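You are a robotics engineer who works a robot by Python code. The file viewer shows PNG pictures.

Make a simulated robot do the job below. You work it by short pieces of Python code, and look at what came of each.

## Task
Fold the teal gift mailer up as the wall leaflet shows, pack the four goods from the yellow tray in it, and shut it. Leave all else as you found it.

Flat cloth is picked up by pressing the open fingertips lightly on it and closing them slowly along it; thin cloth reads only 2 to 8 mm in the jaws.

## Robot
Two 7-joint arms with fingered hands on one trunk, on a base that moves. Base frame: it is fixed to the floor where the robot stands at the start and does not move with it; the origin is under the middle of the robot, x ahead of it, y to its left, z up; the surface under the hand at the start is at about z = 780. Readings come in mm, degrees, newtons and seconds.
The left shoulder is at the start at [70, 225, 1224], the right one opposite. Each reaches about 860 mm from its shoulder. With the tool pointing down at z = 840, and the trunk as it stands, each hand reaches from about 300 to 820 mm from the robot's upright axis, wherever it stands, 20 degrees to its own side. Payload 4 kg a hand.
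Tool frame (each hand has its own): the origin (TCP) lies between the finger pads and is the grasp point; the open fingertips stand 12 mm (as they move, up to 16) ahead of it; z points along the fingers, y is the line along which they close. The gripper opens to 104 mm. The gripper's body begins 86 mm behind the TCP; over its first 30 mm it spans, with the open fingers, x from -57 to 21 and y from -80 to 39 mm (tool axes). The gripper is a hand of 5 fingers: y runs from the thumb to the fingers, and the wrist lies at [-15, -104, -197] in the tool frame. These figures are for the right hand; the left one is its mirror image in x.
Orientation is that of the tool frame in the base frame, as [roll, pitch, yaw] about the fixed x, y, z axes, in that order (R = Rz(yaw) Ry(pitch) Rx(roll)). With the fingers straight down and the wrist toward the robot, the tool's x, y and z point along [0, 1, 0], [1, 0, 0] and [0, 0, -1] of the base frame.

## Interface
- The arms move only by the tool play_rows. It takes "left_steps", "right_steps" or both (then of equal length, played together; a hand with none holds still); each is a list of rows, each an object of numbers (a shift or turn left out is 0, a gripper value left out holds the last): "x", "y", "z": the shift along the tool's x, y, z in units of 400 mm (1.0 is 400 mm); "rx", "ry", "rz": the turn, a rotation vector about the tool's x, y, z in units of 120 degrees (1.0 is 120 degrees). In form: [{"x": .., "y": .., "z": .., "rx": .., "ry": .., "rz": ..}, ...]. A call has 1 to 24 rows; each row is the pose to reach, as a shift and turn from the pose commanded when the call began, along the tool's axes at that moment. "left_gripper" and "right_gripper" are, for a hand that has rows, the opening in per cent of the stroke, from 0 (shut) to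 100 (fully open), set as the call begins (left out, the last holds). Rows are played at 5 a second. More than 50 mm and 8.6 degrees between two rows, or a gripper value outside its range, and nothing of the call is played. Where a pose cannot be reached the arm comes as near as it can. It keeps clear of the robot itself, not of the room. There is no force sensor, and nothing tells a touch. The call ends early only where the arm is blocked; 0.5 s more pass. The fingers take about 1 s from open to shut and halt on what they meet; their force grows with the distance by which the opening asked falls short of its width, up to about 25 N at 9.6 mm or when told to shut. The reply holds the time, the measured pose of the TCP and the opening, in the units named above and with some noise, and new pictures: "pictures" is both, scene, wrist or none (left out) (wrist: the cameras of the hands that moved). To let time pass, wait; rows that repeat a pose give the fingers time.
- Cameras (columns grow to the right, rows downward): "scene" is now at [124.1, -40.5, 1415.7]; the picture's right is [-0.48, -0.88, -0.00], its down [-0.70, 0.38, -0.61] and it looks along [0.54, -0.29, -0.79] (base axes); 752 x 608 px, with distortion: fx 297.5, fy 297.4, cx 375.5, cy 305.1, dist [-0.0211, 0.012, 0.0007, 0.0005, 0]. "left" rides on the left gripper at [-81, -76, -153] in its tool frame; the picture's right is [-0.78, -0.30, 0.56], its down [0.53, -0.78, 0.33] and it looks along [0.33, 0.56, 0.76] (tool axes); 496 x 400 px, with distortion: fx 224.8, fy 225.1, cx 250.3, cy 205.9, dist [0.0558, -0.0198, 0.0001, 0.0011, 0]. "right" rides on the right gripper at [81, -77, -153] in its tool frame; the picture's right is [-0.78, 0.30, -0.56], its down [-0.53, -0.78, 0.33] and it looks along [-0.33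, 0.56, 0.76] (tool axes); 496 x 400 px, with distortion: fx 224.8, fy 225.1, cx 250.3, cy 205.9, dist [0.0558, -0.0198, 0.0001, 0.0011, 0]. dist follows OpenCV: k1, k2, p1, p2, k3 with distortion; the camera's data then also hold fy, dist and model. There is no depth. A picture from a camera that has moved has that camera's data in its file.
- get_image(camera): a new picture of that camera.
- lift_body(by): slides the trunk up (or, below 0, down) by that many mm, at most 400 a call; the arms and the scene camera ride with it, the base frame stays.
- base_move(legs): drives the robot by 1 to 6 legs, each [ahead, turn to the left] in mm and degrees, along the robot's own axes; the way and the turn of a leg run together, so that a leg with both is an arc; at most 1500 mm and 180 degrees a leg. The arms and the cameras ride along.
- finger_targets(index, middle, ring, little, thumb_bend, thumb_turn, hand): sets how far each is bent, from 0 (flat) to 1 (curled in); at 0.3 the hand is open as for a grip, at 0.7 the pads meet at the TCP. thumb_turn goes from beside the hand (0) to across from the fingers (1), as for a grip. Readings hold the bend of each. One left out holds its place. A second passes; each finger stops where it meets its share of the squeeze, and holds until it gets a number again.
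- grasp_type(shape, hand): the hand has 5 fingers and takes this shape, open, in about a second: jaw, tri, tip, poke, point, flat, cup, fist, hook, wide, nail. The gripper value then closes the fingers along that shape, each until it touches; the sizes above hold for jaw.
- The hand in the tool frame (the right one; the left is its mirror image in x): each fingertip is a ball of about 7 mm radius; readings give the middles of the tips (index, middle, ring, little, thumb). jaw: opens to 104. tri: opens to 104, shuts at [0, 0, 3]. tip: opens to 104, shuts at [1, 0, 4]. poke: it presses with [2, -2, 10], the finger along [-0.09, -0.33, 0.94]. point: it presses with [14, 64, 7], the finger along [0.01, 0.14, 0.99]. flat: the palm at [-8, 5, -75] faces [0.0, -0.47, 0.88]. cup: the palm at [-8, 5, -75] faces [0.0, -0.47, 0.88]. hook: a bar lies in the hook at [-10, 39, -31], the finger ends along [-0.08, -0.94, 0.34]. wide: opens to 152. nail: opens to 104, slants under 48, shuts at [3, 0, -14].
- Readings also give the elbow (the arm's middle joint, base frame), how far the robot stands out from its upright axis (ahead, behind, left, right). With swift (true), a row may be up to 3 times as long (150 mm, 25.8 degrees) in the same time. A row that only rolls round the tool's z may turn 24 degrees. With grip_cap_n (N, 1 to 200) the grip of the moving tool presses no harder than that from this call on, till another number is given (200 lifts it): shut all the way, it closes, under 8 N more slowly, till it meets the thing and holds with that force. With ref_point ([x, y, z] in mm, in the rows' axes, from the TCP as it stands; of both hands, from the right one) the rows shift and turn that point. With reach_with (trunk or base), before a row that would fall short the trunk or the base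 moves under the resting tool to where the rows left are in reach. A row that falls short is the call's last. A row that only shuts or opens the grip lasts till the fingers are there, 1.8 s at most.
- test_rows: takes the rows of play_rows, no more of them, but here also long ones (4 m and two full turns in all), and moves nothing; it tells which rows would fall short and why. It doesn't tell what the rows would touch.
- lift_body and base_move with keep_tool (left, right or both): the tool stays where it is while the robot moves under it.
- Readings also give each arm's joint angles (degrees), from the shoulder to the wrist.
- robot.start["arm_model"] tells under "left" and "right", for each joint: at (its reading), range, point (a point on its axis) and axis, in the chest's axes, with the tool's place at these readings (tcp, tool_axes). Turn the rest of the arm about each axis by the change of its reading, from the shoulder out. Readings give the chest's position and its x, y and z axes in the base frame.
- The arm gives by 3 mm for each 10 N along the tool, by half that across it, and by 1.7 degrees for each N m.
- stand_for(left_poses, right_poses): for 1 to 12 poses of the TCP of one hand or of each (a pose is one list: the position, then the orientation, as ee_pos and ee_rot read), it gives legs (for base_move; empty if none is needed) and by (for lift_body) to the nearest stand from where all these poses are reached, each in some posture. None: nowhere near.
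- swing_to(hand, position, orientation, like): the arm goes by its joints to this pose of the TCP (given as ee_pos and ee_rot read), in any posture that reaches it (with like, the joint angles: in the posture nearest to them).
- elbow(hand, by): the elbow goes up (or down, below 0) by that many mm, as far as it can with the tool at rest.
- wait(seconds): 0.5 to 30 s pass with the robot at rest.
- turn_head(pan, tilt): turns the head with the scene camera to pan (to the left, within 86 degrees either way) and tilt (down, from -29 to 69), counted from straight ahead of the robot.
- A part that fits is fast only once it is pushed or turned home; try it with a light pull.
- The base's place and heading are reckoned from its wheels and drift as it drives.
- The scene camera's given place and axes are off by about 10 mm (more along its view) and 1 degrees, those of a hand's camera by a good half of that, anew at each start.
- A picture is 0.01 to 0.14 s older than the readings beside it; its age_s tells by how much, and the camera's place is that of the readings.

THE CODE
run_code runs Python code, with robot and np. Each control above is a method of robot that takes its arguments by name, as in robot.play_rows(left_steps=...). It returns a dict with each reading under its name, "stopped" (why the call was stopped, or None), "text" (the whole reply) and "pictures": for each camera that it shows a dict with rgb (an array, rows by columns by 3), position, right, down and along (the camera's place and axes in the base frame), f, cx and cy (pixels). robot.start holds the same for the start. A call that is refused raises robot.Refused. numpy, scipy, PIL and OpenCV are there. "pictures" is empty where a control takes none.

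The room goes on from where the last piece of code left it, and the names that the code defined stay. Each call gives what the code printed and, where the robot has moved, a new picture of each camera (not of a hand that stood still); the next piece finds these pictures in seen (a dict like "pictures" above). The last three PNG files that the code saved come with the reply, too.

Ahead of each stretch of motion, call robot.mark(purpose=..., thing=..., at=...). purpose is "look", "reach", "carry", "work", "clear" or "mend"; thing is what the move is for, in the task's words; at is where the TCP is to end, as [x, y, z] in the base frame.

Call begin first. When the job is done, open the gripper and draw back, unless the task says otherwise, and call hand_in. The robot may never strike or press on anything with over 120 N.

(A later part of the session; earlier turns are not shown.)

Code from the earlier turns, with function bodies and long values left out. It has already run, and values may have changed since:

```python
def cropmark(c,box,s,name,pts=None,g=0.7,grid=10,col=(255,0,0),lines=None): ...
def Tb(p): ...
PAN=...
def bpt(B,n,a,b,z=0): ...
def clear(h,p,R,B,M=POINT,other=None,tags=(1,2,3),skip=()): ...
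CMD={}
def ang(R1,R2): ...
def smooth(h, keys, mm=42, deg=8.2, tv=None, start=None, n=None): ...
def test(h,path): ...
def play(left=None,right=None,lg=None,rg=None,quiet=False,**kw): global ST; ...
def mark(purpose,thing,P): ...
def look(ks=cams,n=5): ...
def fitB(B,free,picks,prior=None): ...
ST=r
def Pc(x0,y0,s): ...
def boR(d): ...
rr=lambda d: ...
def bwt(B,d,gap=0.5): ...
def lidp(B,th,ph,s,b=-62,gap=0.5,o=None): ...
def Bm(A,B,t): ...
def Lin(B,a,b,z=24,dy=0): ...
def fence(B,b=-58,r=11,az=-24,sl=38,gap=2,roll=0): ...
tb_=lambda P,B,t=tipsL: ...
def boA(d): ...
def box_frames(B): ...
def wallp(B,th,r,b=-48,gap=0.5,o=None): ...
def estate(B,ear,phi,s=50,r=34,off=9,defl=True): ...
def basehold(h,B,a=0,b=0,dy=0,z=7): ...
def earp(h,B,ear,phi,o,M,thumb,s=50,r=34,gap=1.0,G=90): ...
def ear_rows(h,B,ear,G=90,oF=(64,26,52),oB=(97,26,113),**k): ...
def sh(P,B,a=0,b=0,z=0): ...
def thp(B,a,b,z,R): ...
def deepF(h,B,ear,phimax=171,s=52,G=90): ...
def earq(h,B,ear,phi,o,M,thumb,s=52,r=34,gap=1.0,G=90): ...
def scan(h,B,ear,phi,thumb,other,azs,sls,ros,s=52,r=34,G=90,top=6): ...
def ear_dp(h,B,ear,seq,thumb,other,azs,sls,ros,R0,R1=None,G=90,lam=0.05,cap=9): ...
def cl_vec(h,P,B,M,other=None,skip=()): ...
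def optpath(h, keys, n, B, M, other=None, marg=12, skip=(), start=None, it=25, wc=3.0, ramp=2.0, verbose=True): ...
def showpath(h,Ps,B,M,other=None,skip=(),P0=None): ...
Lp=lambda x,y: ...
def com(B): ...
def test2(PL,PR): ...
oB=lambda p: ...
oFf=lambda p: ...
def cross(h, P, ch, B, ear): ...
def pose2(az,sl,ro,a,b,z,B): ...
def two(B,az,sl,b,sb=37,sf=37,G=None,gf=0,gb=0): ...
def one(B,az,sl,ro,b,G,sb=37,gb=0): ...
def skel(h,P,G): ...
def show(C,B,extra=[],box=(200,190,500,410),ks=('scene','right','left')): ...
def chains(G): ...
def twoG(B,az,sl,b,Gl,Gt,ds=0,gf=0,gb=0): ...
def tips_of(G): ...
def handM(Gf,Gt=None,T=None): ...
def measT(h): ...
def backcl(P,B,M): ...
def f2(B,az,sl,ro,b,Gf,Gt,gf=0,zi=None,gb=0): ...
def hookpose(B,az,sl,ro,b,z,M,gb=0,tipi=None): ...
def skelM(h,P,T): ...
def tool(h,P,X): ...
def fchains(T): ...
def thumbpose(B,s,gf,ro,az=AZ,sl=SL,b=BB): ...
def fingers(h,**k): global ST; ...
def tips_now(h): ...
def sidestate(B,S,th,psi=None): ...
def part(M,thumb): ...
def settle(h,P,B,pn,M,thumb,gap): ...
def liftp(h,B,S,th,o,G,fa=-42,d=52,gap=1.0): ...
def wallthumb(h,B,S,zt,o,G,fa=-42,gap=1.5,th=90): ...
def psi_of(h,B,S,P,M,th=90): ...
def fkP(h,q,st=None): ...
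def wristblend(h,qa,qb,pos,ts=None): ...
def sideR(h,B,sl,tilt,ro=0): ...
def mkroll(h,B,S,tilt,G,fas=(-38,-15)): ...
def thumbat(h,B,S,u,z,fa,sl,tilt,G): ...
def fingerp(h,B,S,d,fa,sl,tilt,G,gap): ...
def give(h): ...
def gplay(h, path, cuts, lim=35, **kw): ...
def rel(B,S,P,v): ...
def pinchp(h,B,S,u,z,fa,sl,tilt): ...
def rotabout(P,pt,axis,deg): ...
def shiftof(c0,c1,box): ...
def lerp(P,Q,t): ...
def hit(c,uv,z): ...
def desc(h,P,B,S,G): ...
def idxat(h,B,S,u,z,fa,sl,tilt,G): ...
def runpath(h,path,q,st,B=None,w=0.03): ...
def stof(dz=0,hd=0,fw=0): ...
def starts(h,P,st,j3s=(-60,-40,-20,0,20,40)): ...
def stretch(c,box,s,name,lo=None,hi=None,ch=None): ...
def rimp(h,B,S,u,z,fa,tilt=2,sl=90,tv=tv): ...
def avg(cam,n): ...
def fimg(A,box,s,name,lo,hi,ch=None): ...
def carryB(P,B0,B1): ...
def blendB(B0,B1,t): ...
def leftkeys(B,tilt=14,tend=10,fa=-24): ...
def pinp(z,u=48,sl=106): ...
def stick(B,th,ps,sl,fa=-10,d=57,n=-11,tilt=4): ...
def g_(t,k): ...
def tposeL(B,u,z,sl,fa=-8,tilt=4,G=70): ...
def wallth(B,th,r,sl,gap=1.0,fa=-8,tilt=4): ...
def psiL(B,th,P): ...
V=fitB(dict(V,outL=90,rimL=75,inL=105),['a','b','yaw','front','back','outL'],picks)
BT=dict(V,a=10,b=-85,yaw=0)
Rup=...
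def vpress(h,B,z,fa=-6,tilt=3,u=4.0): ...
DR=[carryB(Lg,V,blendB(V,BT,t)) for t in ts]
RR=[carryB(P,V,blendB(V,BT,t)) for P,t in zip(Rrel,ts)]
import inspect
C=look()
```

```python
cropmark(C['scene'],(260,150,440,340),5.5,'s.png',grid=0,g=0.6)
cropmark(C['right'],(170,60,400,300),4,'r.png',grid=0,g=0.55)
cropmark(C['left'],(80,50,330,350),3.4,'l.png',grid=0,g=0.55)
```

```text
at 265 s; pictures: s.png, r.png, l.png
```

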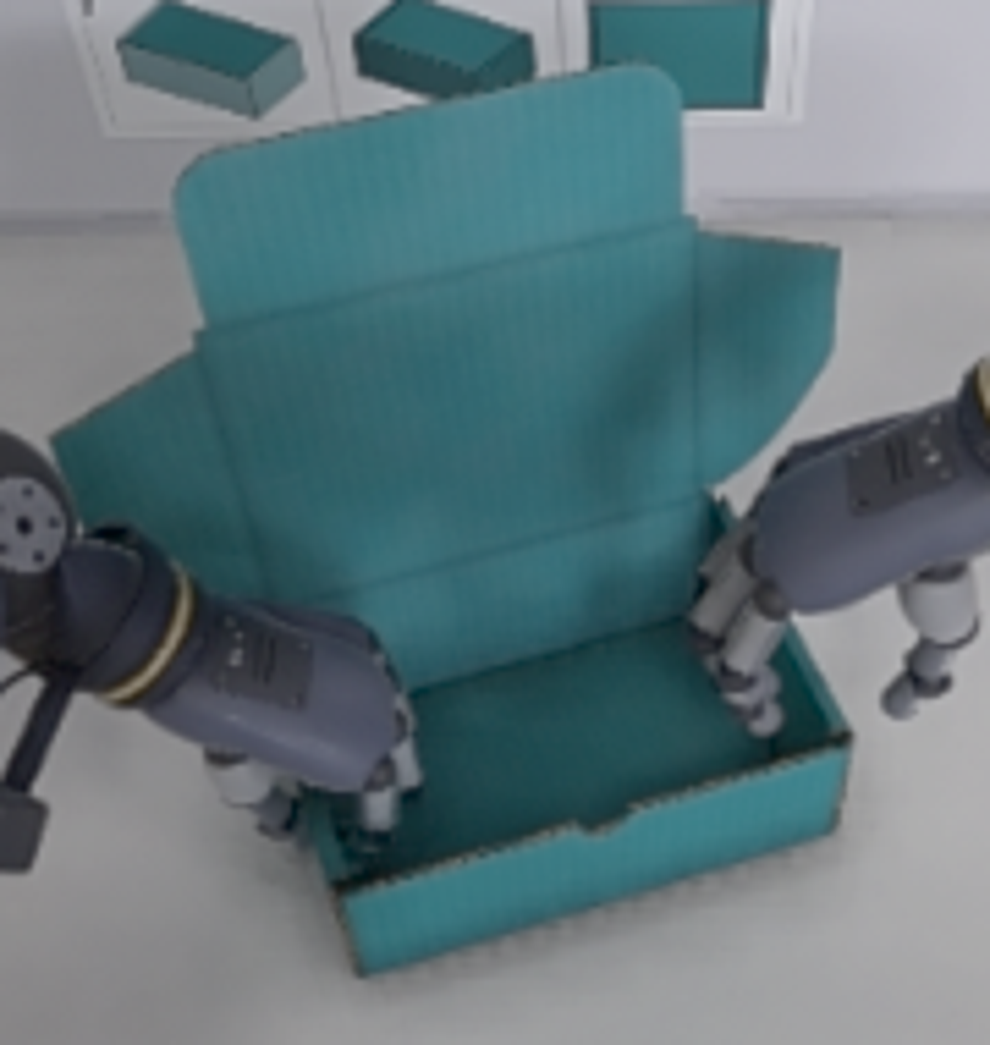

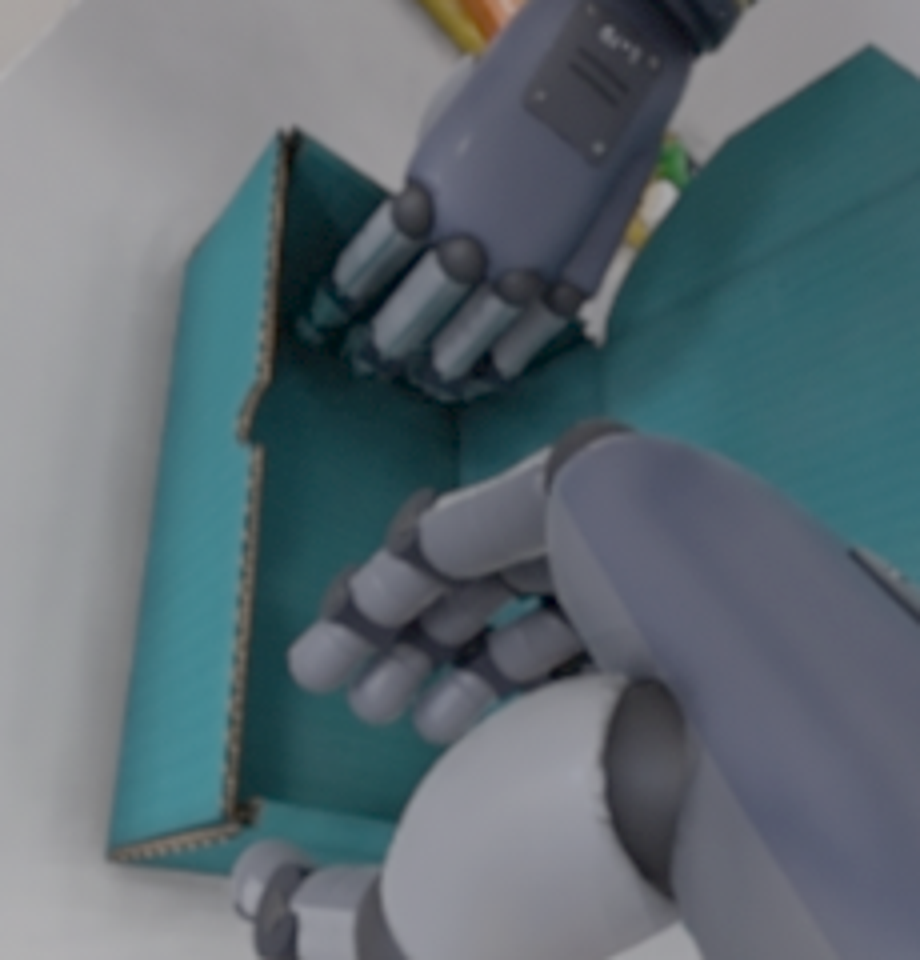

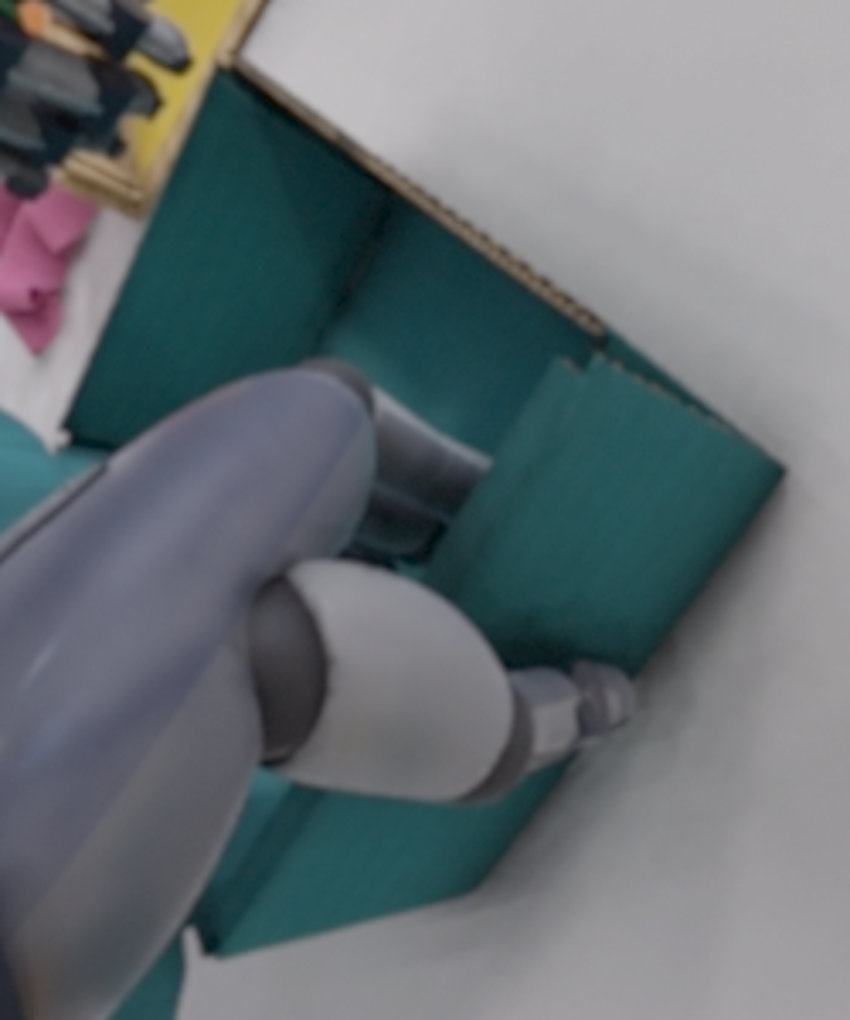

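```python
S=Pc(260,150,5.5); Rr=Pc(170,60,4); Ll=Pc(80,50,3.4)
cs,cr,cl=C['scene'],C['right'],C['left']
print(PAN['front'][3],PAN['lid'][3],PAN['tuck'][3],PAN['dustR'][3])
picks=[(cs,'base',(-74.5,113),S(362,975)),(cs,'base',(-74.5,-113),S(838,826)),
(cs,'front',(-149.5,111),S(337,888)),(cs,'front',(-149.5,-111),S(848,738)),
(cs,'lid',(296.5,102.5),S(197,333)),(cs,'lid',(296.5,-102.5),S(695,216)),
(cs,'dustL',(265,168),S(51,440)),(cs,'dustR',(265,-168),S(840,249)),
(cr,'base',(-74.5,113),Rr(188,263)),(cr,'base',(-74.5,-113),Rr(110,855)),(cr,'front',(-149.5,111),Rr(285,135)),(cr,'front',(-149.5,-111),Rr(233,820)),
(cr,'dustL',(265,168),Rr(870,45)),
(cl,'base',(-74.5,113),Ll(787,470)),(cl,'base',(74.5,113),Ll(480,885)),(cl,'front',(-149.5,111),Ll(600,332)),(cl,'front',(-149.5,-111),Ll(232,62))]
V2=fitB(dict(BT,yaw=15,pitch=-5,dz=10),['a','b','yaw','pitch','roll','dz','lid'],picks)
for ab in [(-74.5,113),(-74.5,-113),(74.5,113),(74.5,-113)]: print(ab,np.round(bpt(V2,'base',*ab),1))
show(C,V2,box=(230,150,530,400))
```

```text
[(-74.5, -111), (-74.5, 111), (-149, 111), (-149, -111)] [(149.7, -102.5), (296.5, -102.5), (296.5, 102.5), (149.7, 102.5)] [(296.5, -96), (345, -96), (358, -90), (364, -78), (364, 78), (358, 90), (345, 96), (296.5, 96)] [(153, -102.5), (155, -113), (165, -130), (185, -149), (215, -168), (265, -168), (288, -102.5)]
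{'a': 42.7, 'b': -73.7, 'yaw': 18.9, 'back': 85.6, 'front': 87.0, 'earFR': 89, 'earFL': 88, 'earBR': 87.5, 'lid': -0.2, 'earBL': 87, 'outR': 90.7, 'rimR': 68, 'inR': 113, 'outL': 89.2, 'roll': 0.3, 'dz': -0.1, 'rimL': 79, 'inL': 102, 'pitch': -0.5} res [1.5 1.8 2.2 1.3 0.3 0.2 0.5 0.5 1.1 1.9 1.4 1.4 0.9 0.4 2.1 1.7 2.3]
(-74.5, 113) [-64.4   9.1 779.6]
(-74.5, -113) [   8.8 -204.7  778.4]
(74.5, 113) [ 76.6  57.3 778.3]
(74.5, -113) [ 149.8 -156.5  777.1]
at 265 s; pictures: s.png, r.png, l.png
```

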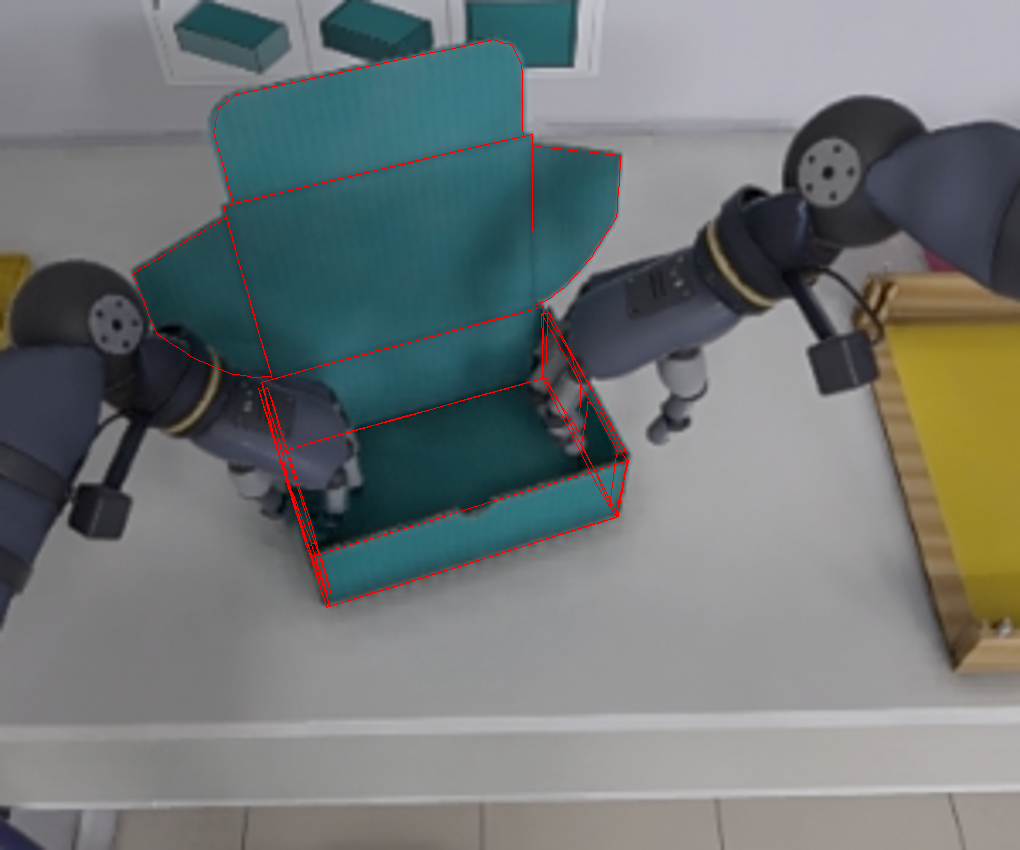

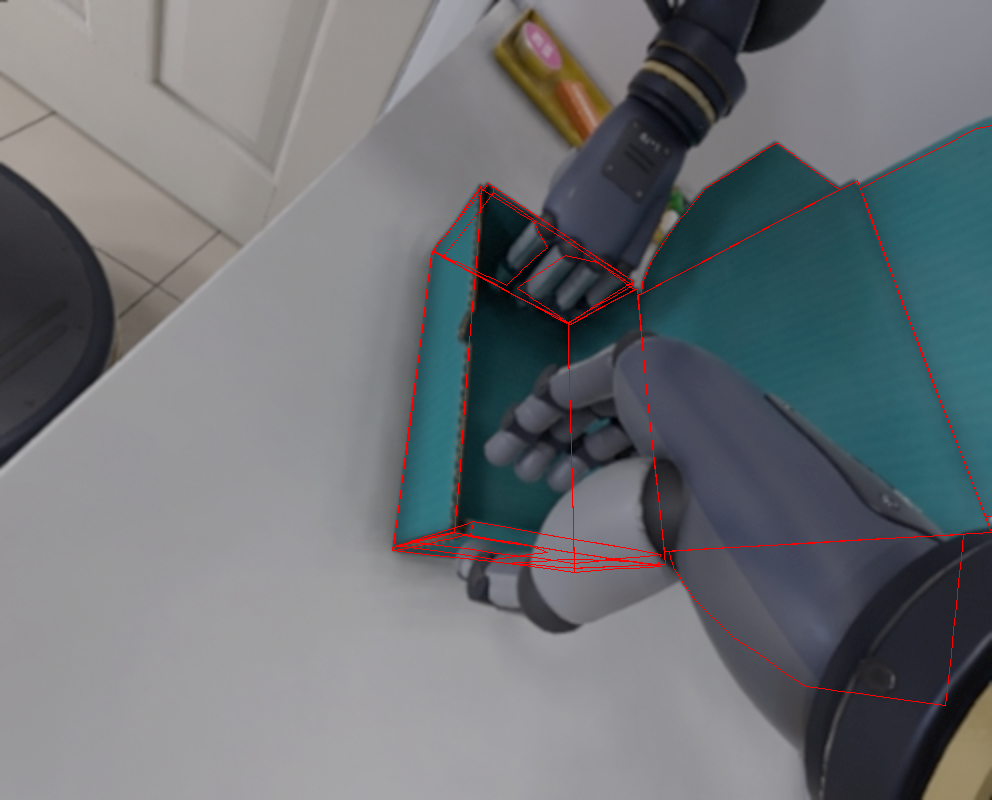

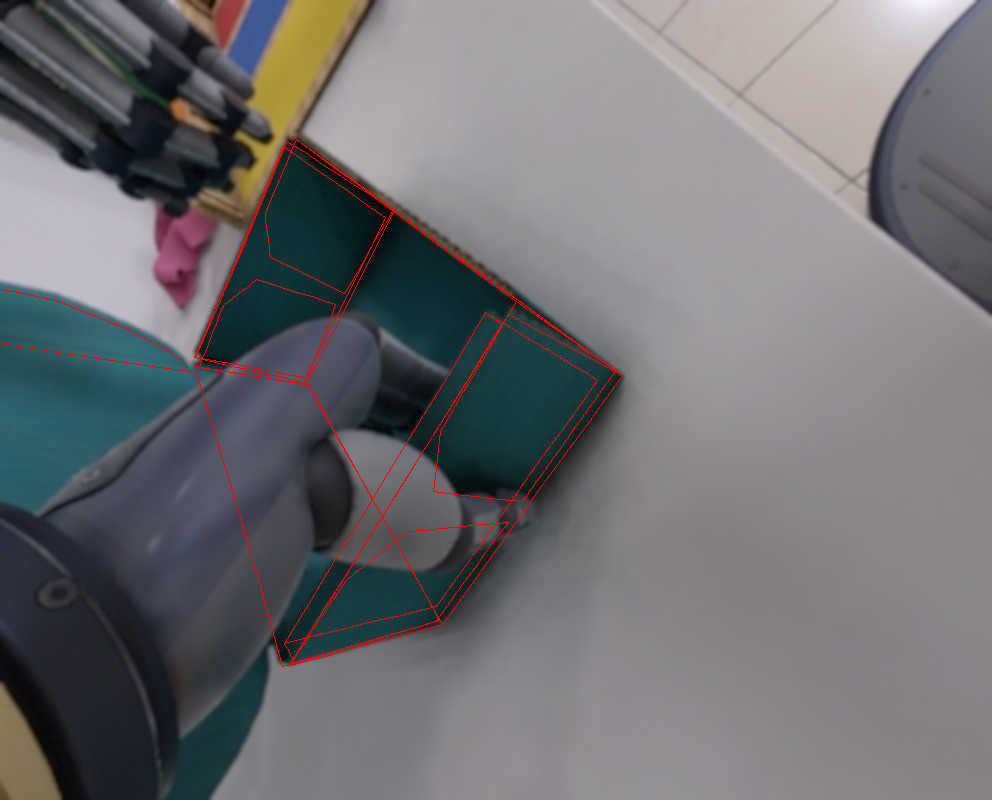

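```python
V=dict(V2,pitch=0,roll=0,dz=0,lid=0)
P0=CMD['left']
n=3
DR2=[carryB(P0,V,blendB(V,BT,t)) for t in (0.34,0.68,1.0)]
print([np.round(p[0],1) for p in DR2])
print(test('left',DR2))
for t in (0,0.34,0.68,1): print(clear('right',*CMD['right'],blendB(V,BT,t),M=handM(20),tags=(0,1,2,3)))
```

```text
[array([ -0.8,  27.1, 803.4]), array([  0. ,  26.2, 803.4]), array([  1. ,  24.2, 803.4])]
every row is in reach
[(18.7, 'inR', 0), (18.7, 'rimR', 0), (19.8, 'front', 0)]
[(17.0, 'inR', 0), (17.0, 'rimR', 0), (20.0, 'outR', 0)]
[(16.2, 'inR', 0), (16.2, 'rimR', 0), (20.7, 'outR', 0)]
[(16.4, 'inR', 0), (16.4, 'rimR', 0), (20.4, 'outR', 0)]
at 267 s; pictures: scene, right
```

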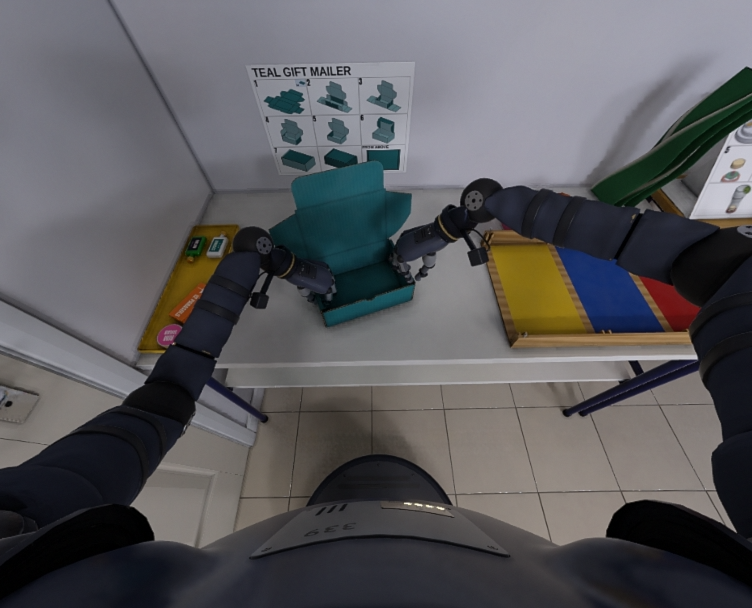

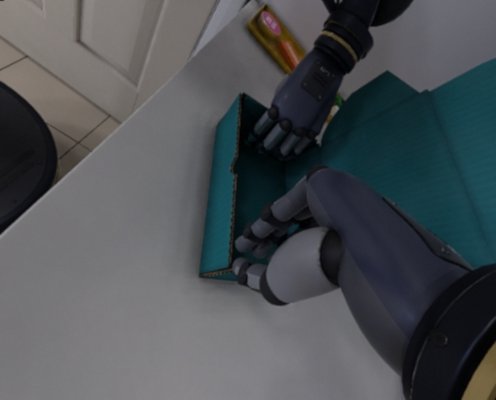

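```python
mark('carry','teal gift mailer',DR2[-1])
play(left=DR2)
C=look()
show(C,BT,box=(230,150,530,400))
```

```text
stopped: None t 268.7 chest z 1223.8
  left tcp [  0.8  23.8 803.2] off [-0.2 -0.3 -0.2] 0.1 deg w 10.9 idx [-12.   13.7 794.5] thumb [  4.3  33.4 801. ] elbow [-272.  210.  979.] 
     q [36.0, 18.7, -28.5, 73.2, 62.7, -90.4, -88.8] bend [0.61, 0.71, 0.75, 0.66, 0.68, 1.0]
at 269 s; pictures: scene, right, left, s.png, r.png, l.png
```

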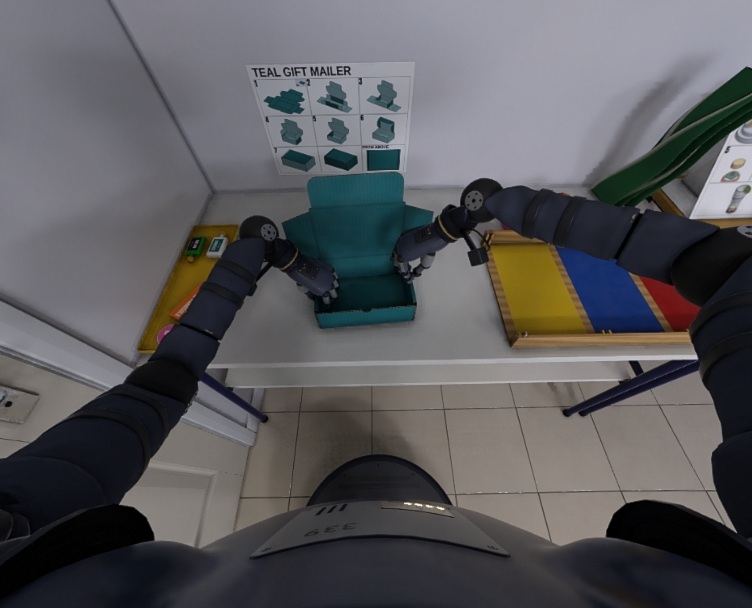

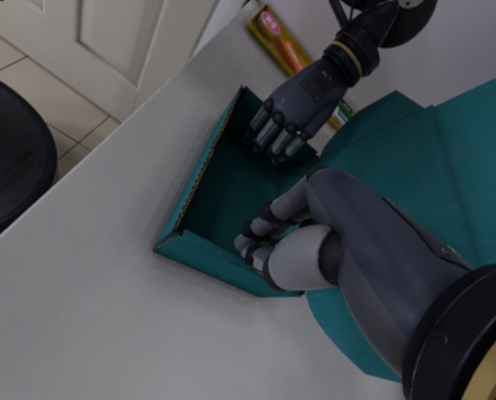

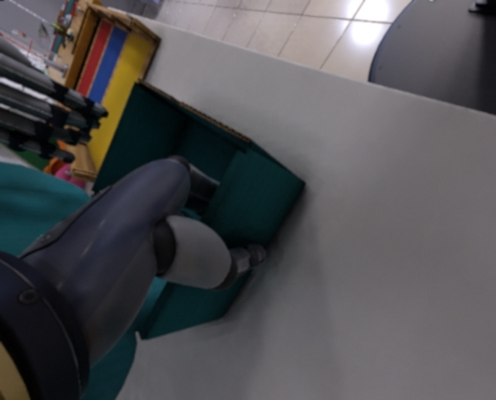

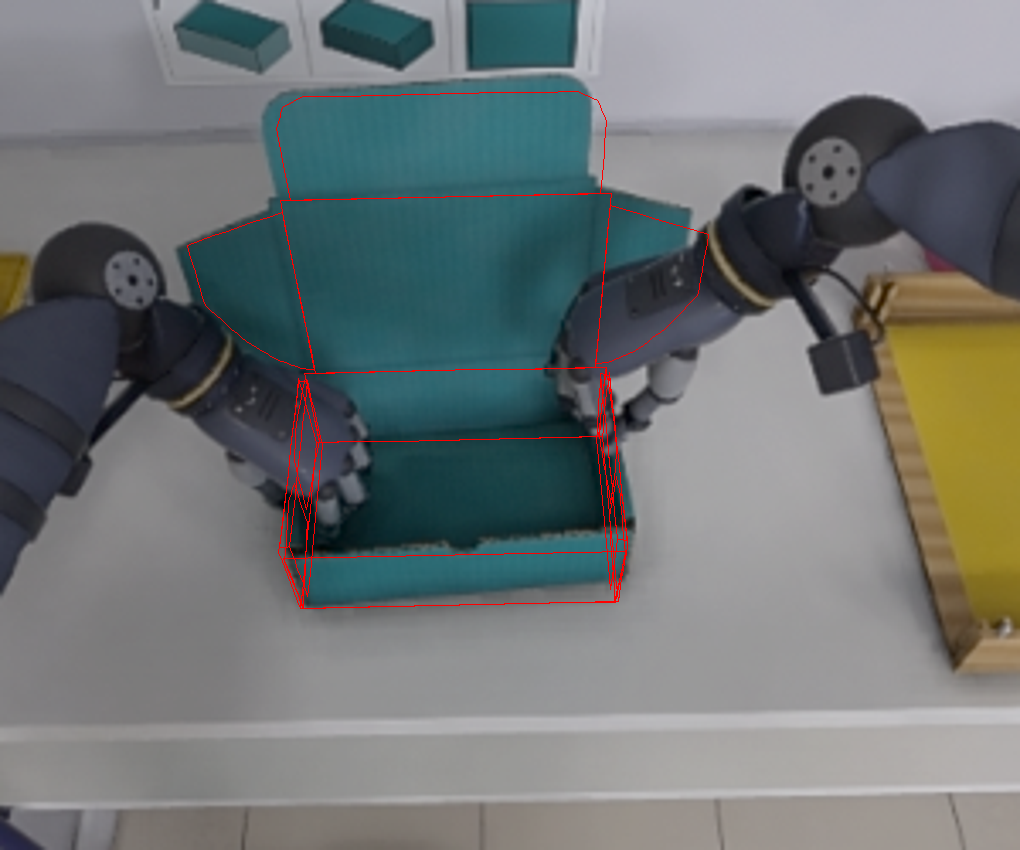

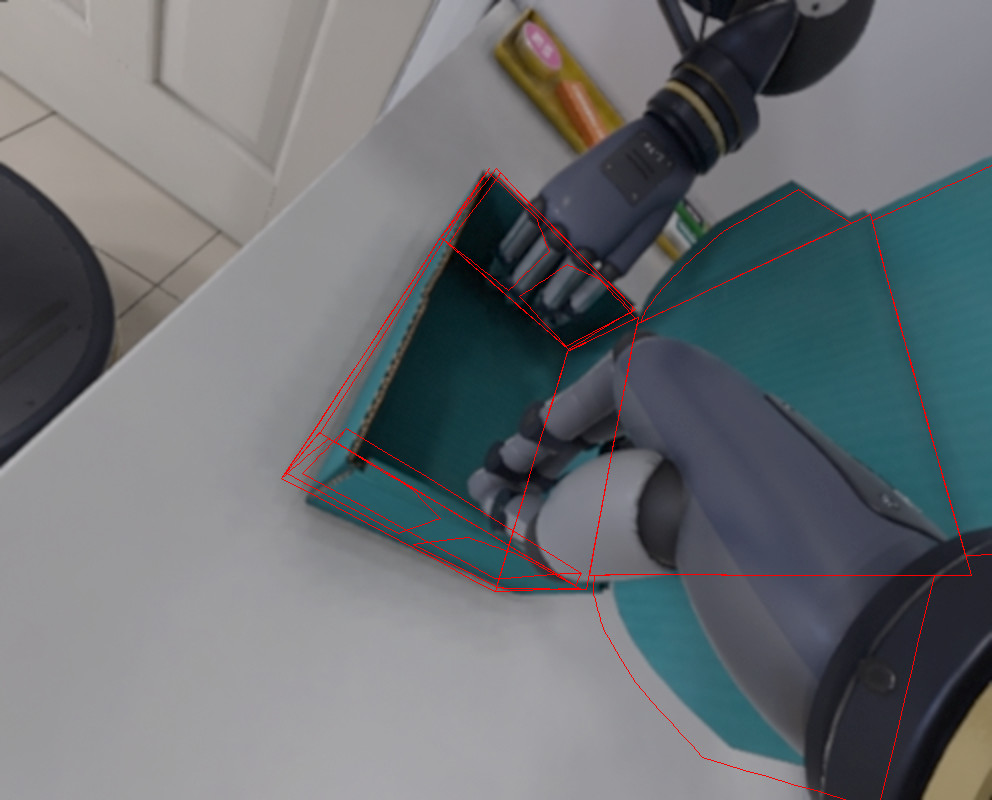

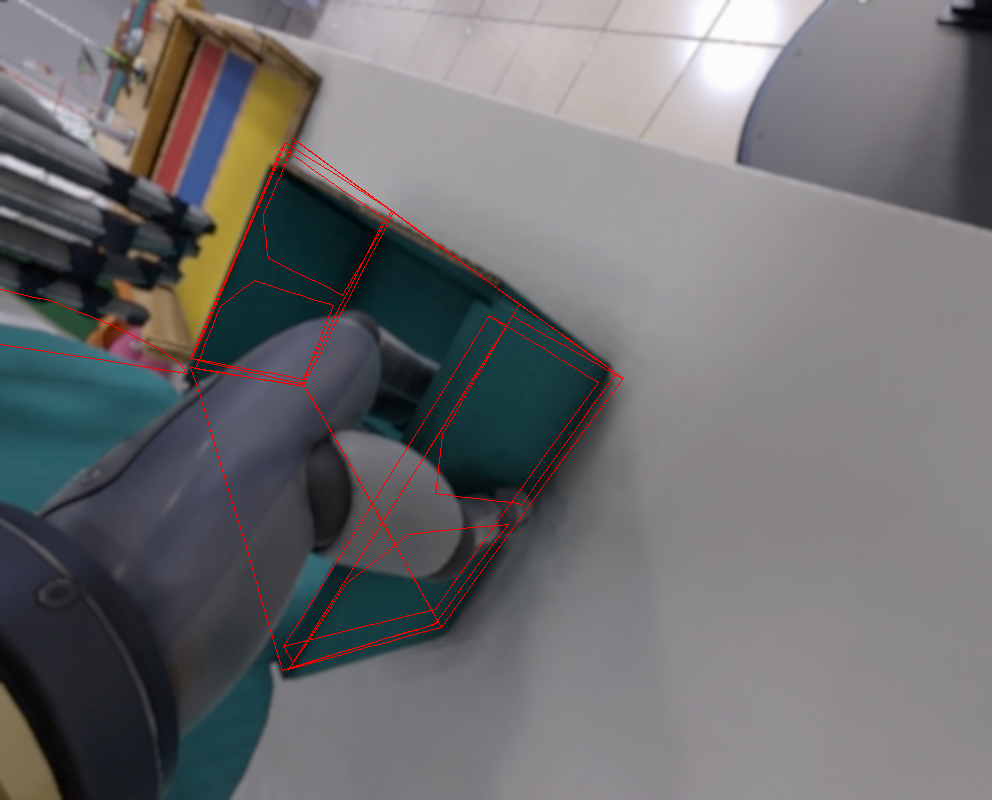

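```python
S=Pc(230,150,3.4); cs,cr,cl=C['scene'],C['right'],C['left']
picks=[(cs,'base',(-74.5,113),S(303,604)),(cs,'base',(-74.5,-113),S(626,580)),
(cs,'front',(-149,111),S(287,556)),(cs,'front',(-149,-111),S(633,528)),
(cs,'lid',(296.5,102.5),S(270,199)),(cs,'lid',(296.5,-102.5),S(595,176)),
(cs,'dustL',(265,168),S(177,248)),(cs,'dustR',(265,-168),S(692,210)),
(cr,'base',(-74.5,-113),Lp(305,500)),(cr,'front',(-149,111),Lp(486,173)),(cr,'front',(-149,-111),Lp(356,462)),
(cr,'dustL',(265,168),Lp(793,181)),
(cl,'base',(-74.5,113),Lp(611,366)),(cl,'base',(74.5,113),Lp(447,636)),(cl,'front',(-149,111),Lp(500,281)),(cl,'front',(-149,-111),Lp(274,163))]
V2=fitB(dict(BT,yaw=3),['a','b','yaw','pitch','roll','dz','lid'],picks)
V=fitB(dict(BT,yaw=3),['a','b','yaw'],picks)
```

```text
{'a': 16.8, 'b': -84.5, 'yaw': 4.7, 'back': 85.6, 'front': 87.0, 'earFR': 89, 'earFL': 88, 'earBR': 87.5, 'lid': -0.3, 'earBL': 87, 'outR': 90.7, 'rimR': 68, 'inR': 113, 'outL': 89.2, 'roll': 0.2, 'dz': 2.6, 'rimL': 79, 'inL': 102, 'pitch': -0.8} res [2.2 0.6 1.7 0.2 0.6 0.5 0.7 0.2 0.9 2.3 2.  1.7 1.2 1.2 2.6 0.9]
{'a': 18.0, 'b': -85.2, 'yaw': 4.8, 'back': 85.6, 'front': 87.0, 'earFR': 89, 'earFL': 88, 'earBR': 87.5, 'lid': 0, 'earBL': 87, 'outR': 90.7, 'rimR': 68, 'inR': 113, 'outL': 89.2, 'roll': 0, 'dz': 0, 'rimL': 79, 'inL': 102} res [2.7 0.5 2.5 0.3 0.9 0.6 1.3 0.7 2.2 0.6 3.8 1.5 1.3 0.9 4.8 1.3]
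at 269 s; pictures: none, as the robot has not moved
```

```python
P0=CMD['left']
PLh=vpress('left',V,106); PRh=vpress('right',V,100)
print(np.round(PLh[0],1),np.round(PRh[0],1),ang(P0[1],PLh[1]))
k1=(P0[0]+[0,0,3],P0[1])
LU=[k1]+smooth('left',[(lerp(P0,PLh,0.35)[0]*[1,1,0]+[0,0,830],lerp(P0,PLh,0.35)[1]),(PLh[0]+[0,0,-25],lerp(P0,PLh,0.85)[1]),PLh],start=k1,mm=30)
for P in LU: print(np.round(P[0],1),clear('left',*P,V,M=handM(38),tags=(0,1,2,3)))
print(test('left',LU))
mark('clear','teal gift mailer',LU[-1])
play(left=[k1]+LU[:2],lg=26)
C=look()
show(C,V,box=(230,150,530,400))
```

```text
[  2.7  22.9 887.3] [  21.  -194.3  881.3] 25.21355874006601
[  1.   24.2 806.4] [(3.1, 'inL', 0), (6.0, 'outL', 0), (6.8, 'earBL', 0)]
[  1.3  24.  818.5] [(4.2, 'inL', 0), (6.1, 'outL', 0), (8.0, 'earBL', 0)]
[  1.8  23.6 835.3] [(5.8, 'inL', 0), (6.1, 'outL', 0), (7.9, 'earFL', 0)]
[  2.5  23.1 850.9] [(5.7, 'outL', 0), (6.8, 'rimL', 0), (7.4, 'inL', 0)]
[  2.7  22.9 870.8] [(10.9, 'inL', 0), (10.9, 'rimL', 0), (11.1, 'outL', 0)]
[  2.7  22.9 887.3] [(23.1, 'inL', 0), (23.1, 'rimL', 0), (24.6, 'outL', 0)]
every row is in reach
stopped: None t 269.8 chest z 1223.8
  left tcp [ -0.5  23.8 818.6] off [-1.8 -0.1  0.1] 0.1 deg w 34.6 idx [-14.9  -1.7 812.1] thumb [  6.7  50.1 817.4] elbow [-278.  211.  981.] 
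     q [35.7, 19.1, -27.0, 75.7, 62.9, -91.0, -83.5] bend [0.53, 0.57, 0.58, 0.56, 0.57, 1.0]
at 270 s; pictures: scene, left, s.png, r.png, l.png
```

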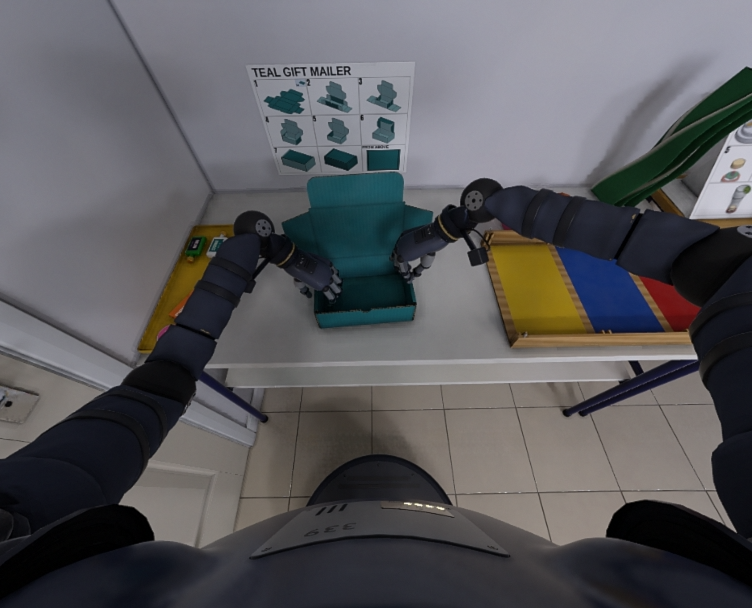

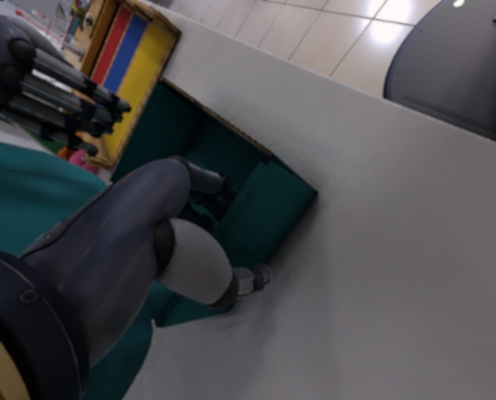

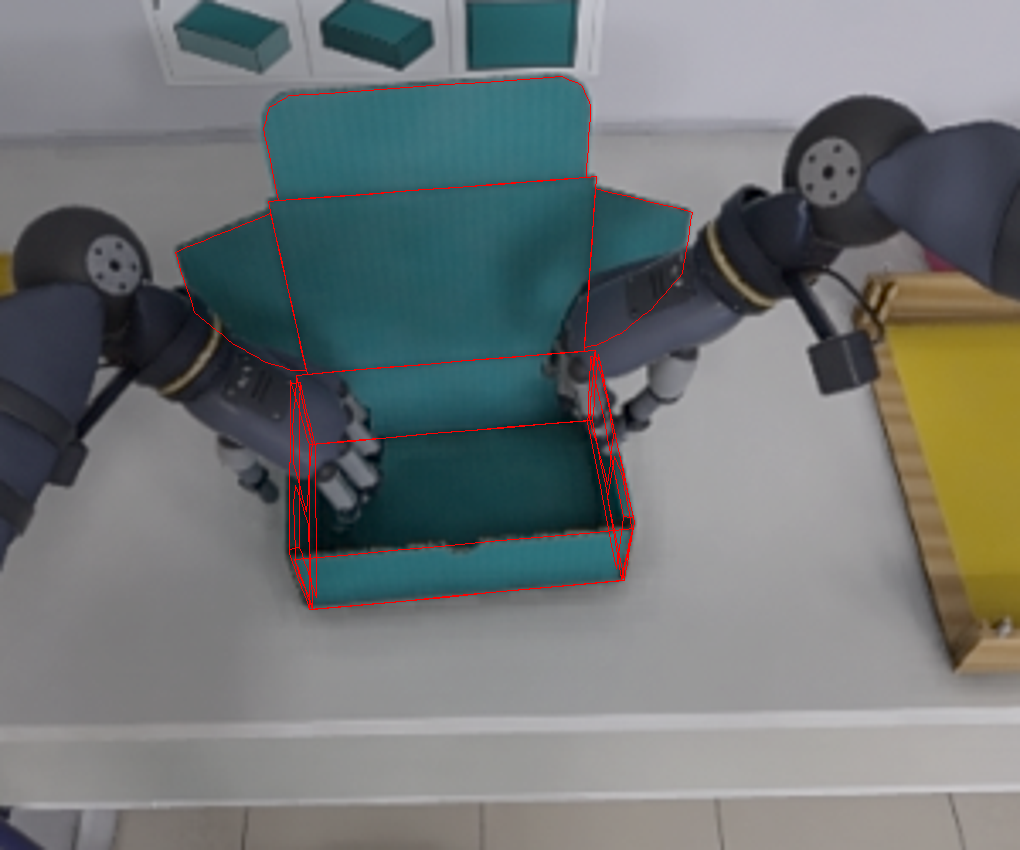

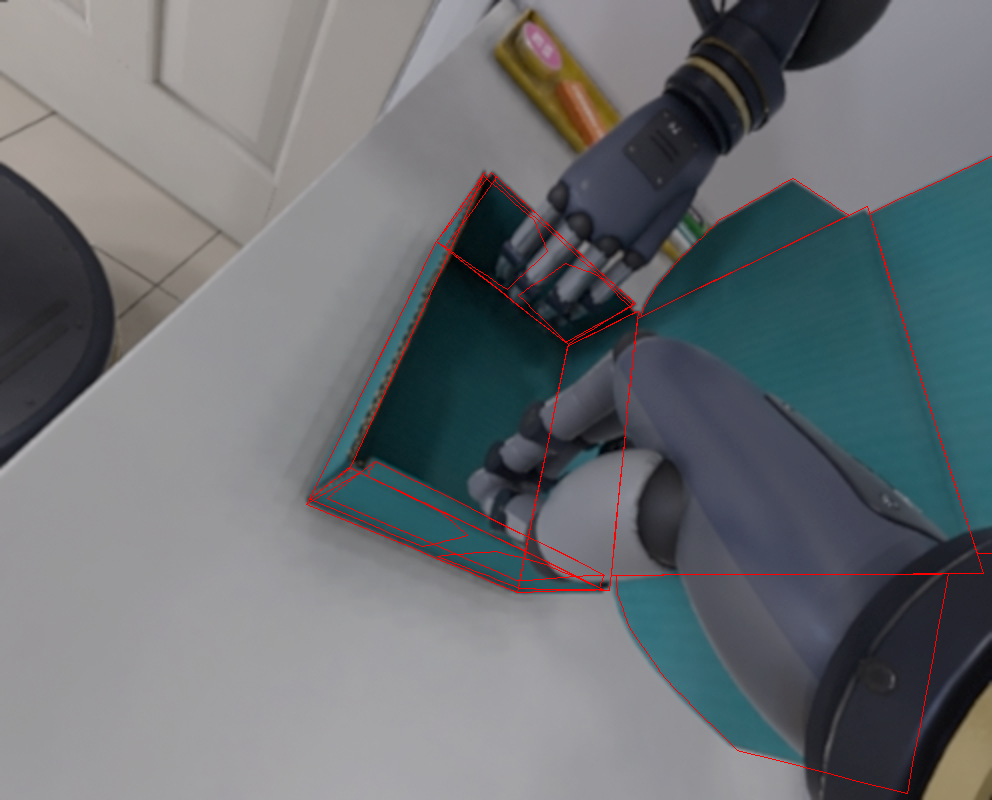

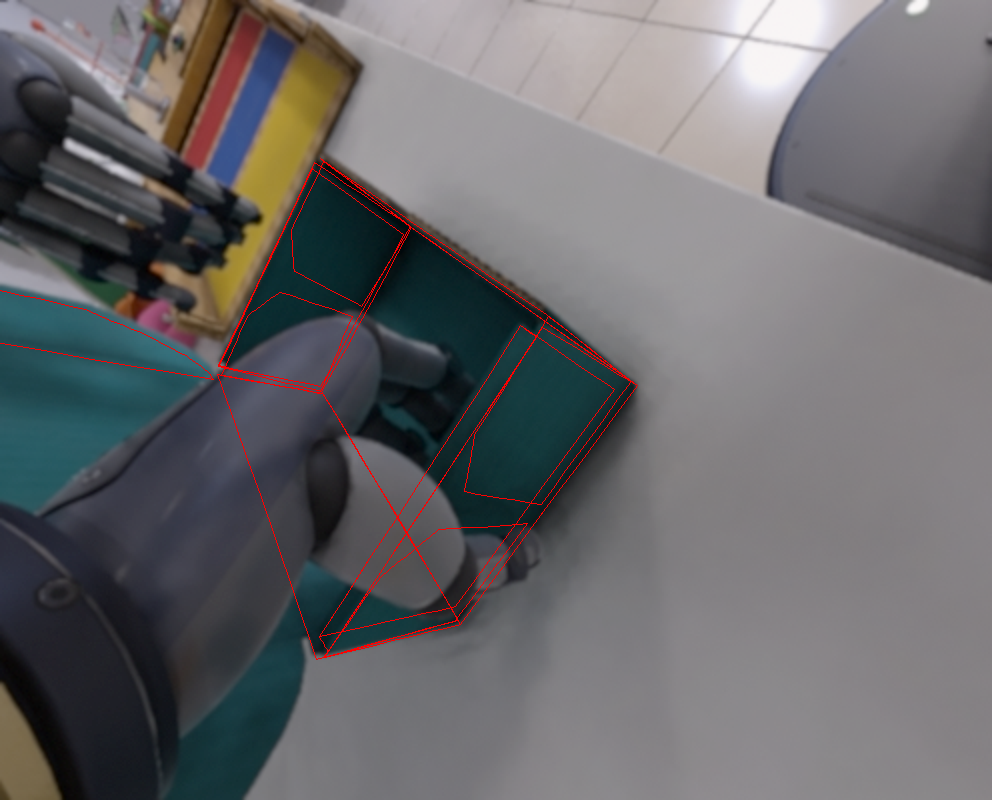

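```python
RH=smooth('right',[PRh],n=4)
mark('reach','teal gift mailer side wall rims',PLh)
play(left=LU[2:],right=RH)
PL1=vpress('left',V,97); PR1=vpress('right',V,96)
play(left=[lerp(PLh,PL1,0.2),lerp(PLh,PL1,0.6),PL1],right=[lerp(PRh,PR1,0.2),lerp(PRh,PR1,0.6),PR1],lg=0)
C=look()
print(ST['left_fingertips'],ST['right_fingertips'])
show(C,V,box=(230,150,530,400))
```

```text
stopped: None t 271.1 chest z 1223.5
  left tcp [  2.2  22.8 886.3] off [-0.5 -0.1 -1. ] 0.1 deg w 40.3 idx [ -0.9  -4.6 881.7] thumb [ -0.   50.  882.9] elbow [-282.  215.  979.] 
     q [34.9, 19.2, -19.5, 86.3, 61.4, -93.2, -59.1] bend [0.55, 0.55, 0.55, 0.55, 0.54, 1.0]
  right tcp [  20.7 -193.4  881.4] off [-0.3  1.   0.1] 0.1 deg w 0.1 idx [  13.7 -189.3  877.5] thumb [  20.9 -193.2  880.6] elbow [-202. -489. 1148.] 
     q [74.9, 30.7, -90.9, 73.3, 112.6, -56.0, -66.2] bend [0.7, 0.71, 0.71, 0.45, 0.74, 1.0]
stopped: None t 272.2 chest z 1223.5
  left tcp [  2.5  22.5 879. ] off [-0.2 -0.4  0.7] 0.2 deg w 19.0 idx [ -2.1   5.4 874.1] thumb [  0.5  40.5 876.7] elbow [-280.  216.  977.] 
     q [34.4, 19.1, -19.8, 85.4, 61.1, -92.3, -60.1] bend [0.63, 0.65, 0.63, 0.66, 0.62, 1.0]
  right tcp [  22.  -195.   877.6] off [ 1.  -0.7  0.3] 0.1 deg w 0.1 idx [  14.9 -191.   873.7] thumb [  22.1 -194.9  876.8] elbow [-199. -490. 1143.] 
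     q [74.4, 30.7, -90.8, 73.0, 112.5, -55.7, -66.6] bend [0.7, 0.71, 0.71, 0.45, 0.74, 1.0]
[[-6.2, 16.6, 4.6], [11.0, 13.4, 4.2], [27.7, 16.8, -0.2], [42.9, 15.0, -12.1], [-0.6, -18.1, 2.2]] [[6.9, 4.6, 3.6], [-9.3, 2.4, 3.1], [-26.5, 3.4, 0.5], [-43.0, 40.6, -11.9], [-0.1, 0.1, 0.8]]
at 273 s; pictures: scene, right, left, s.png, r.png, l.png
```

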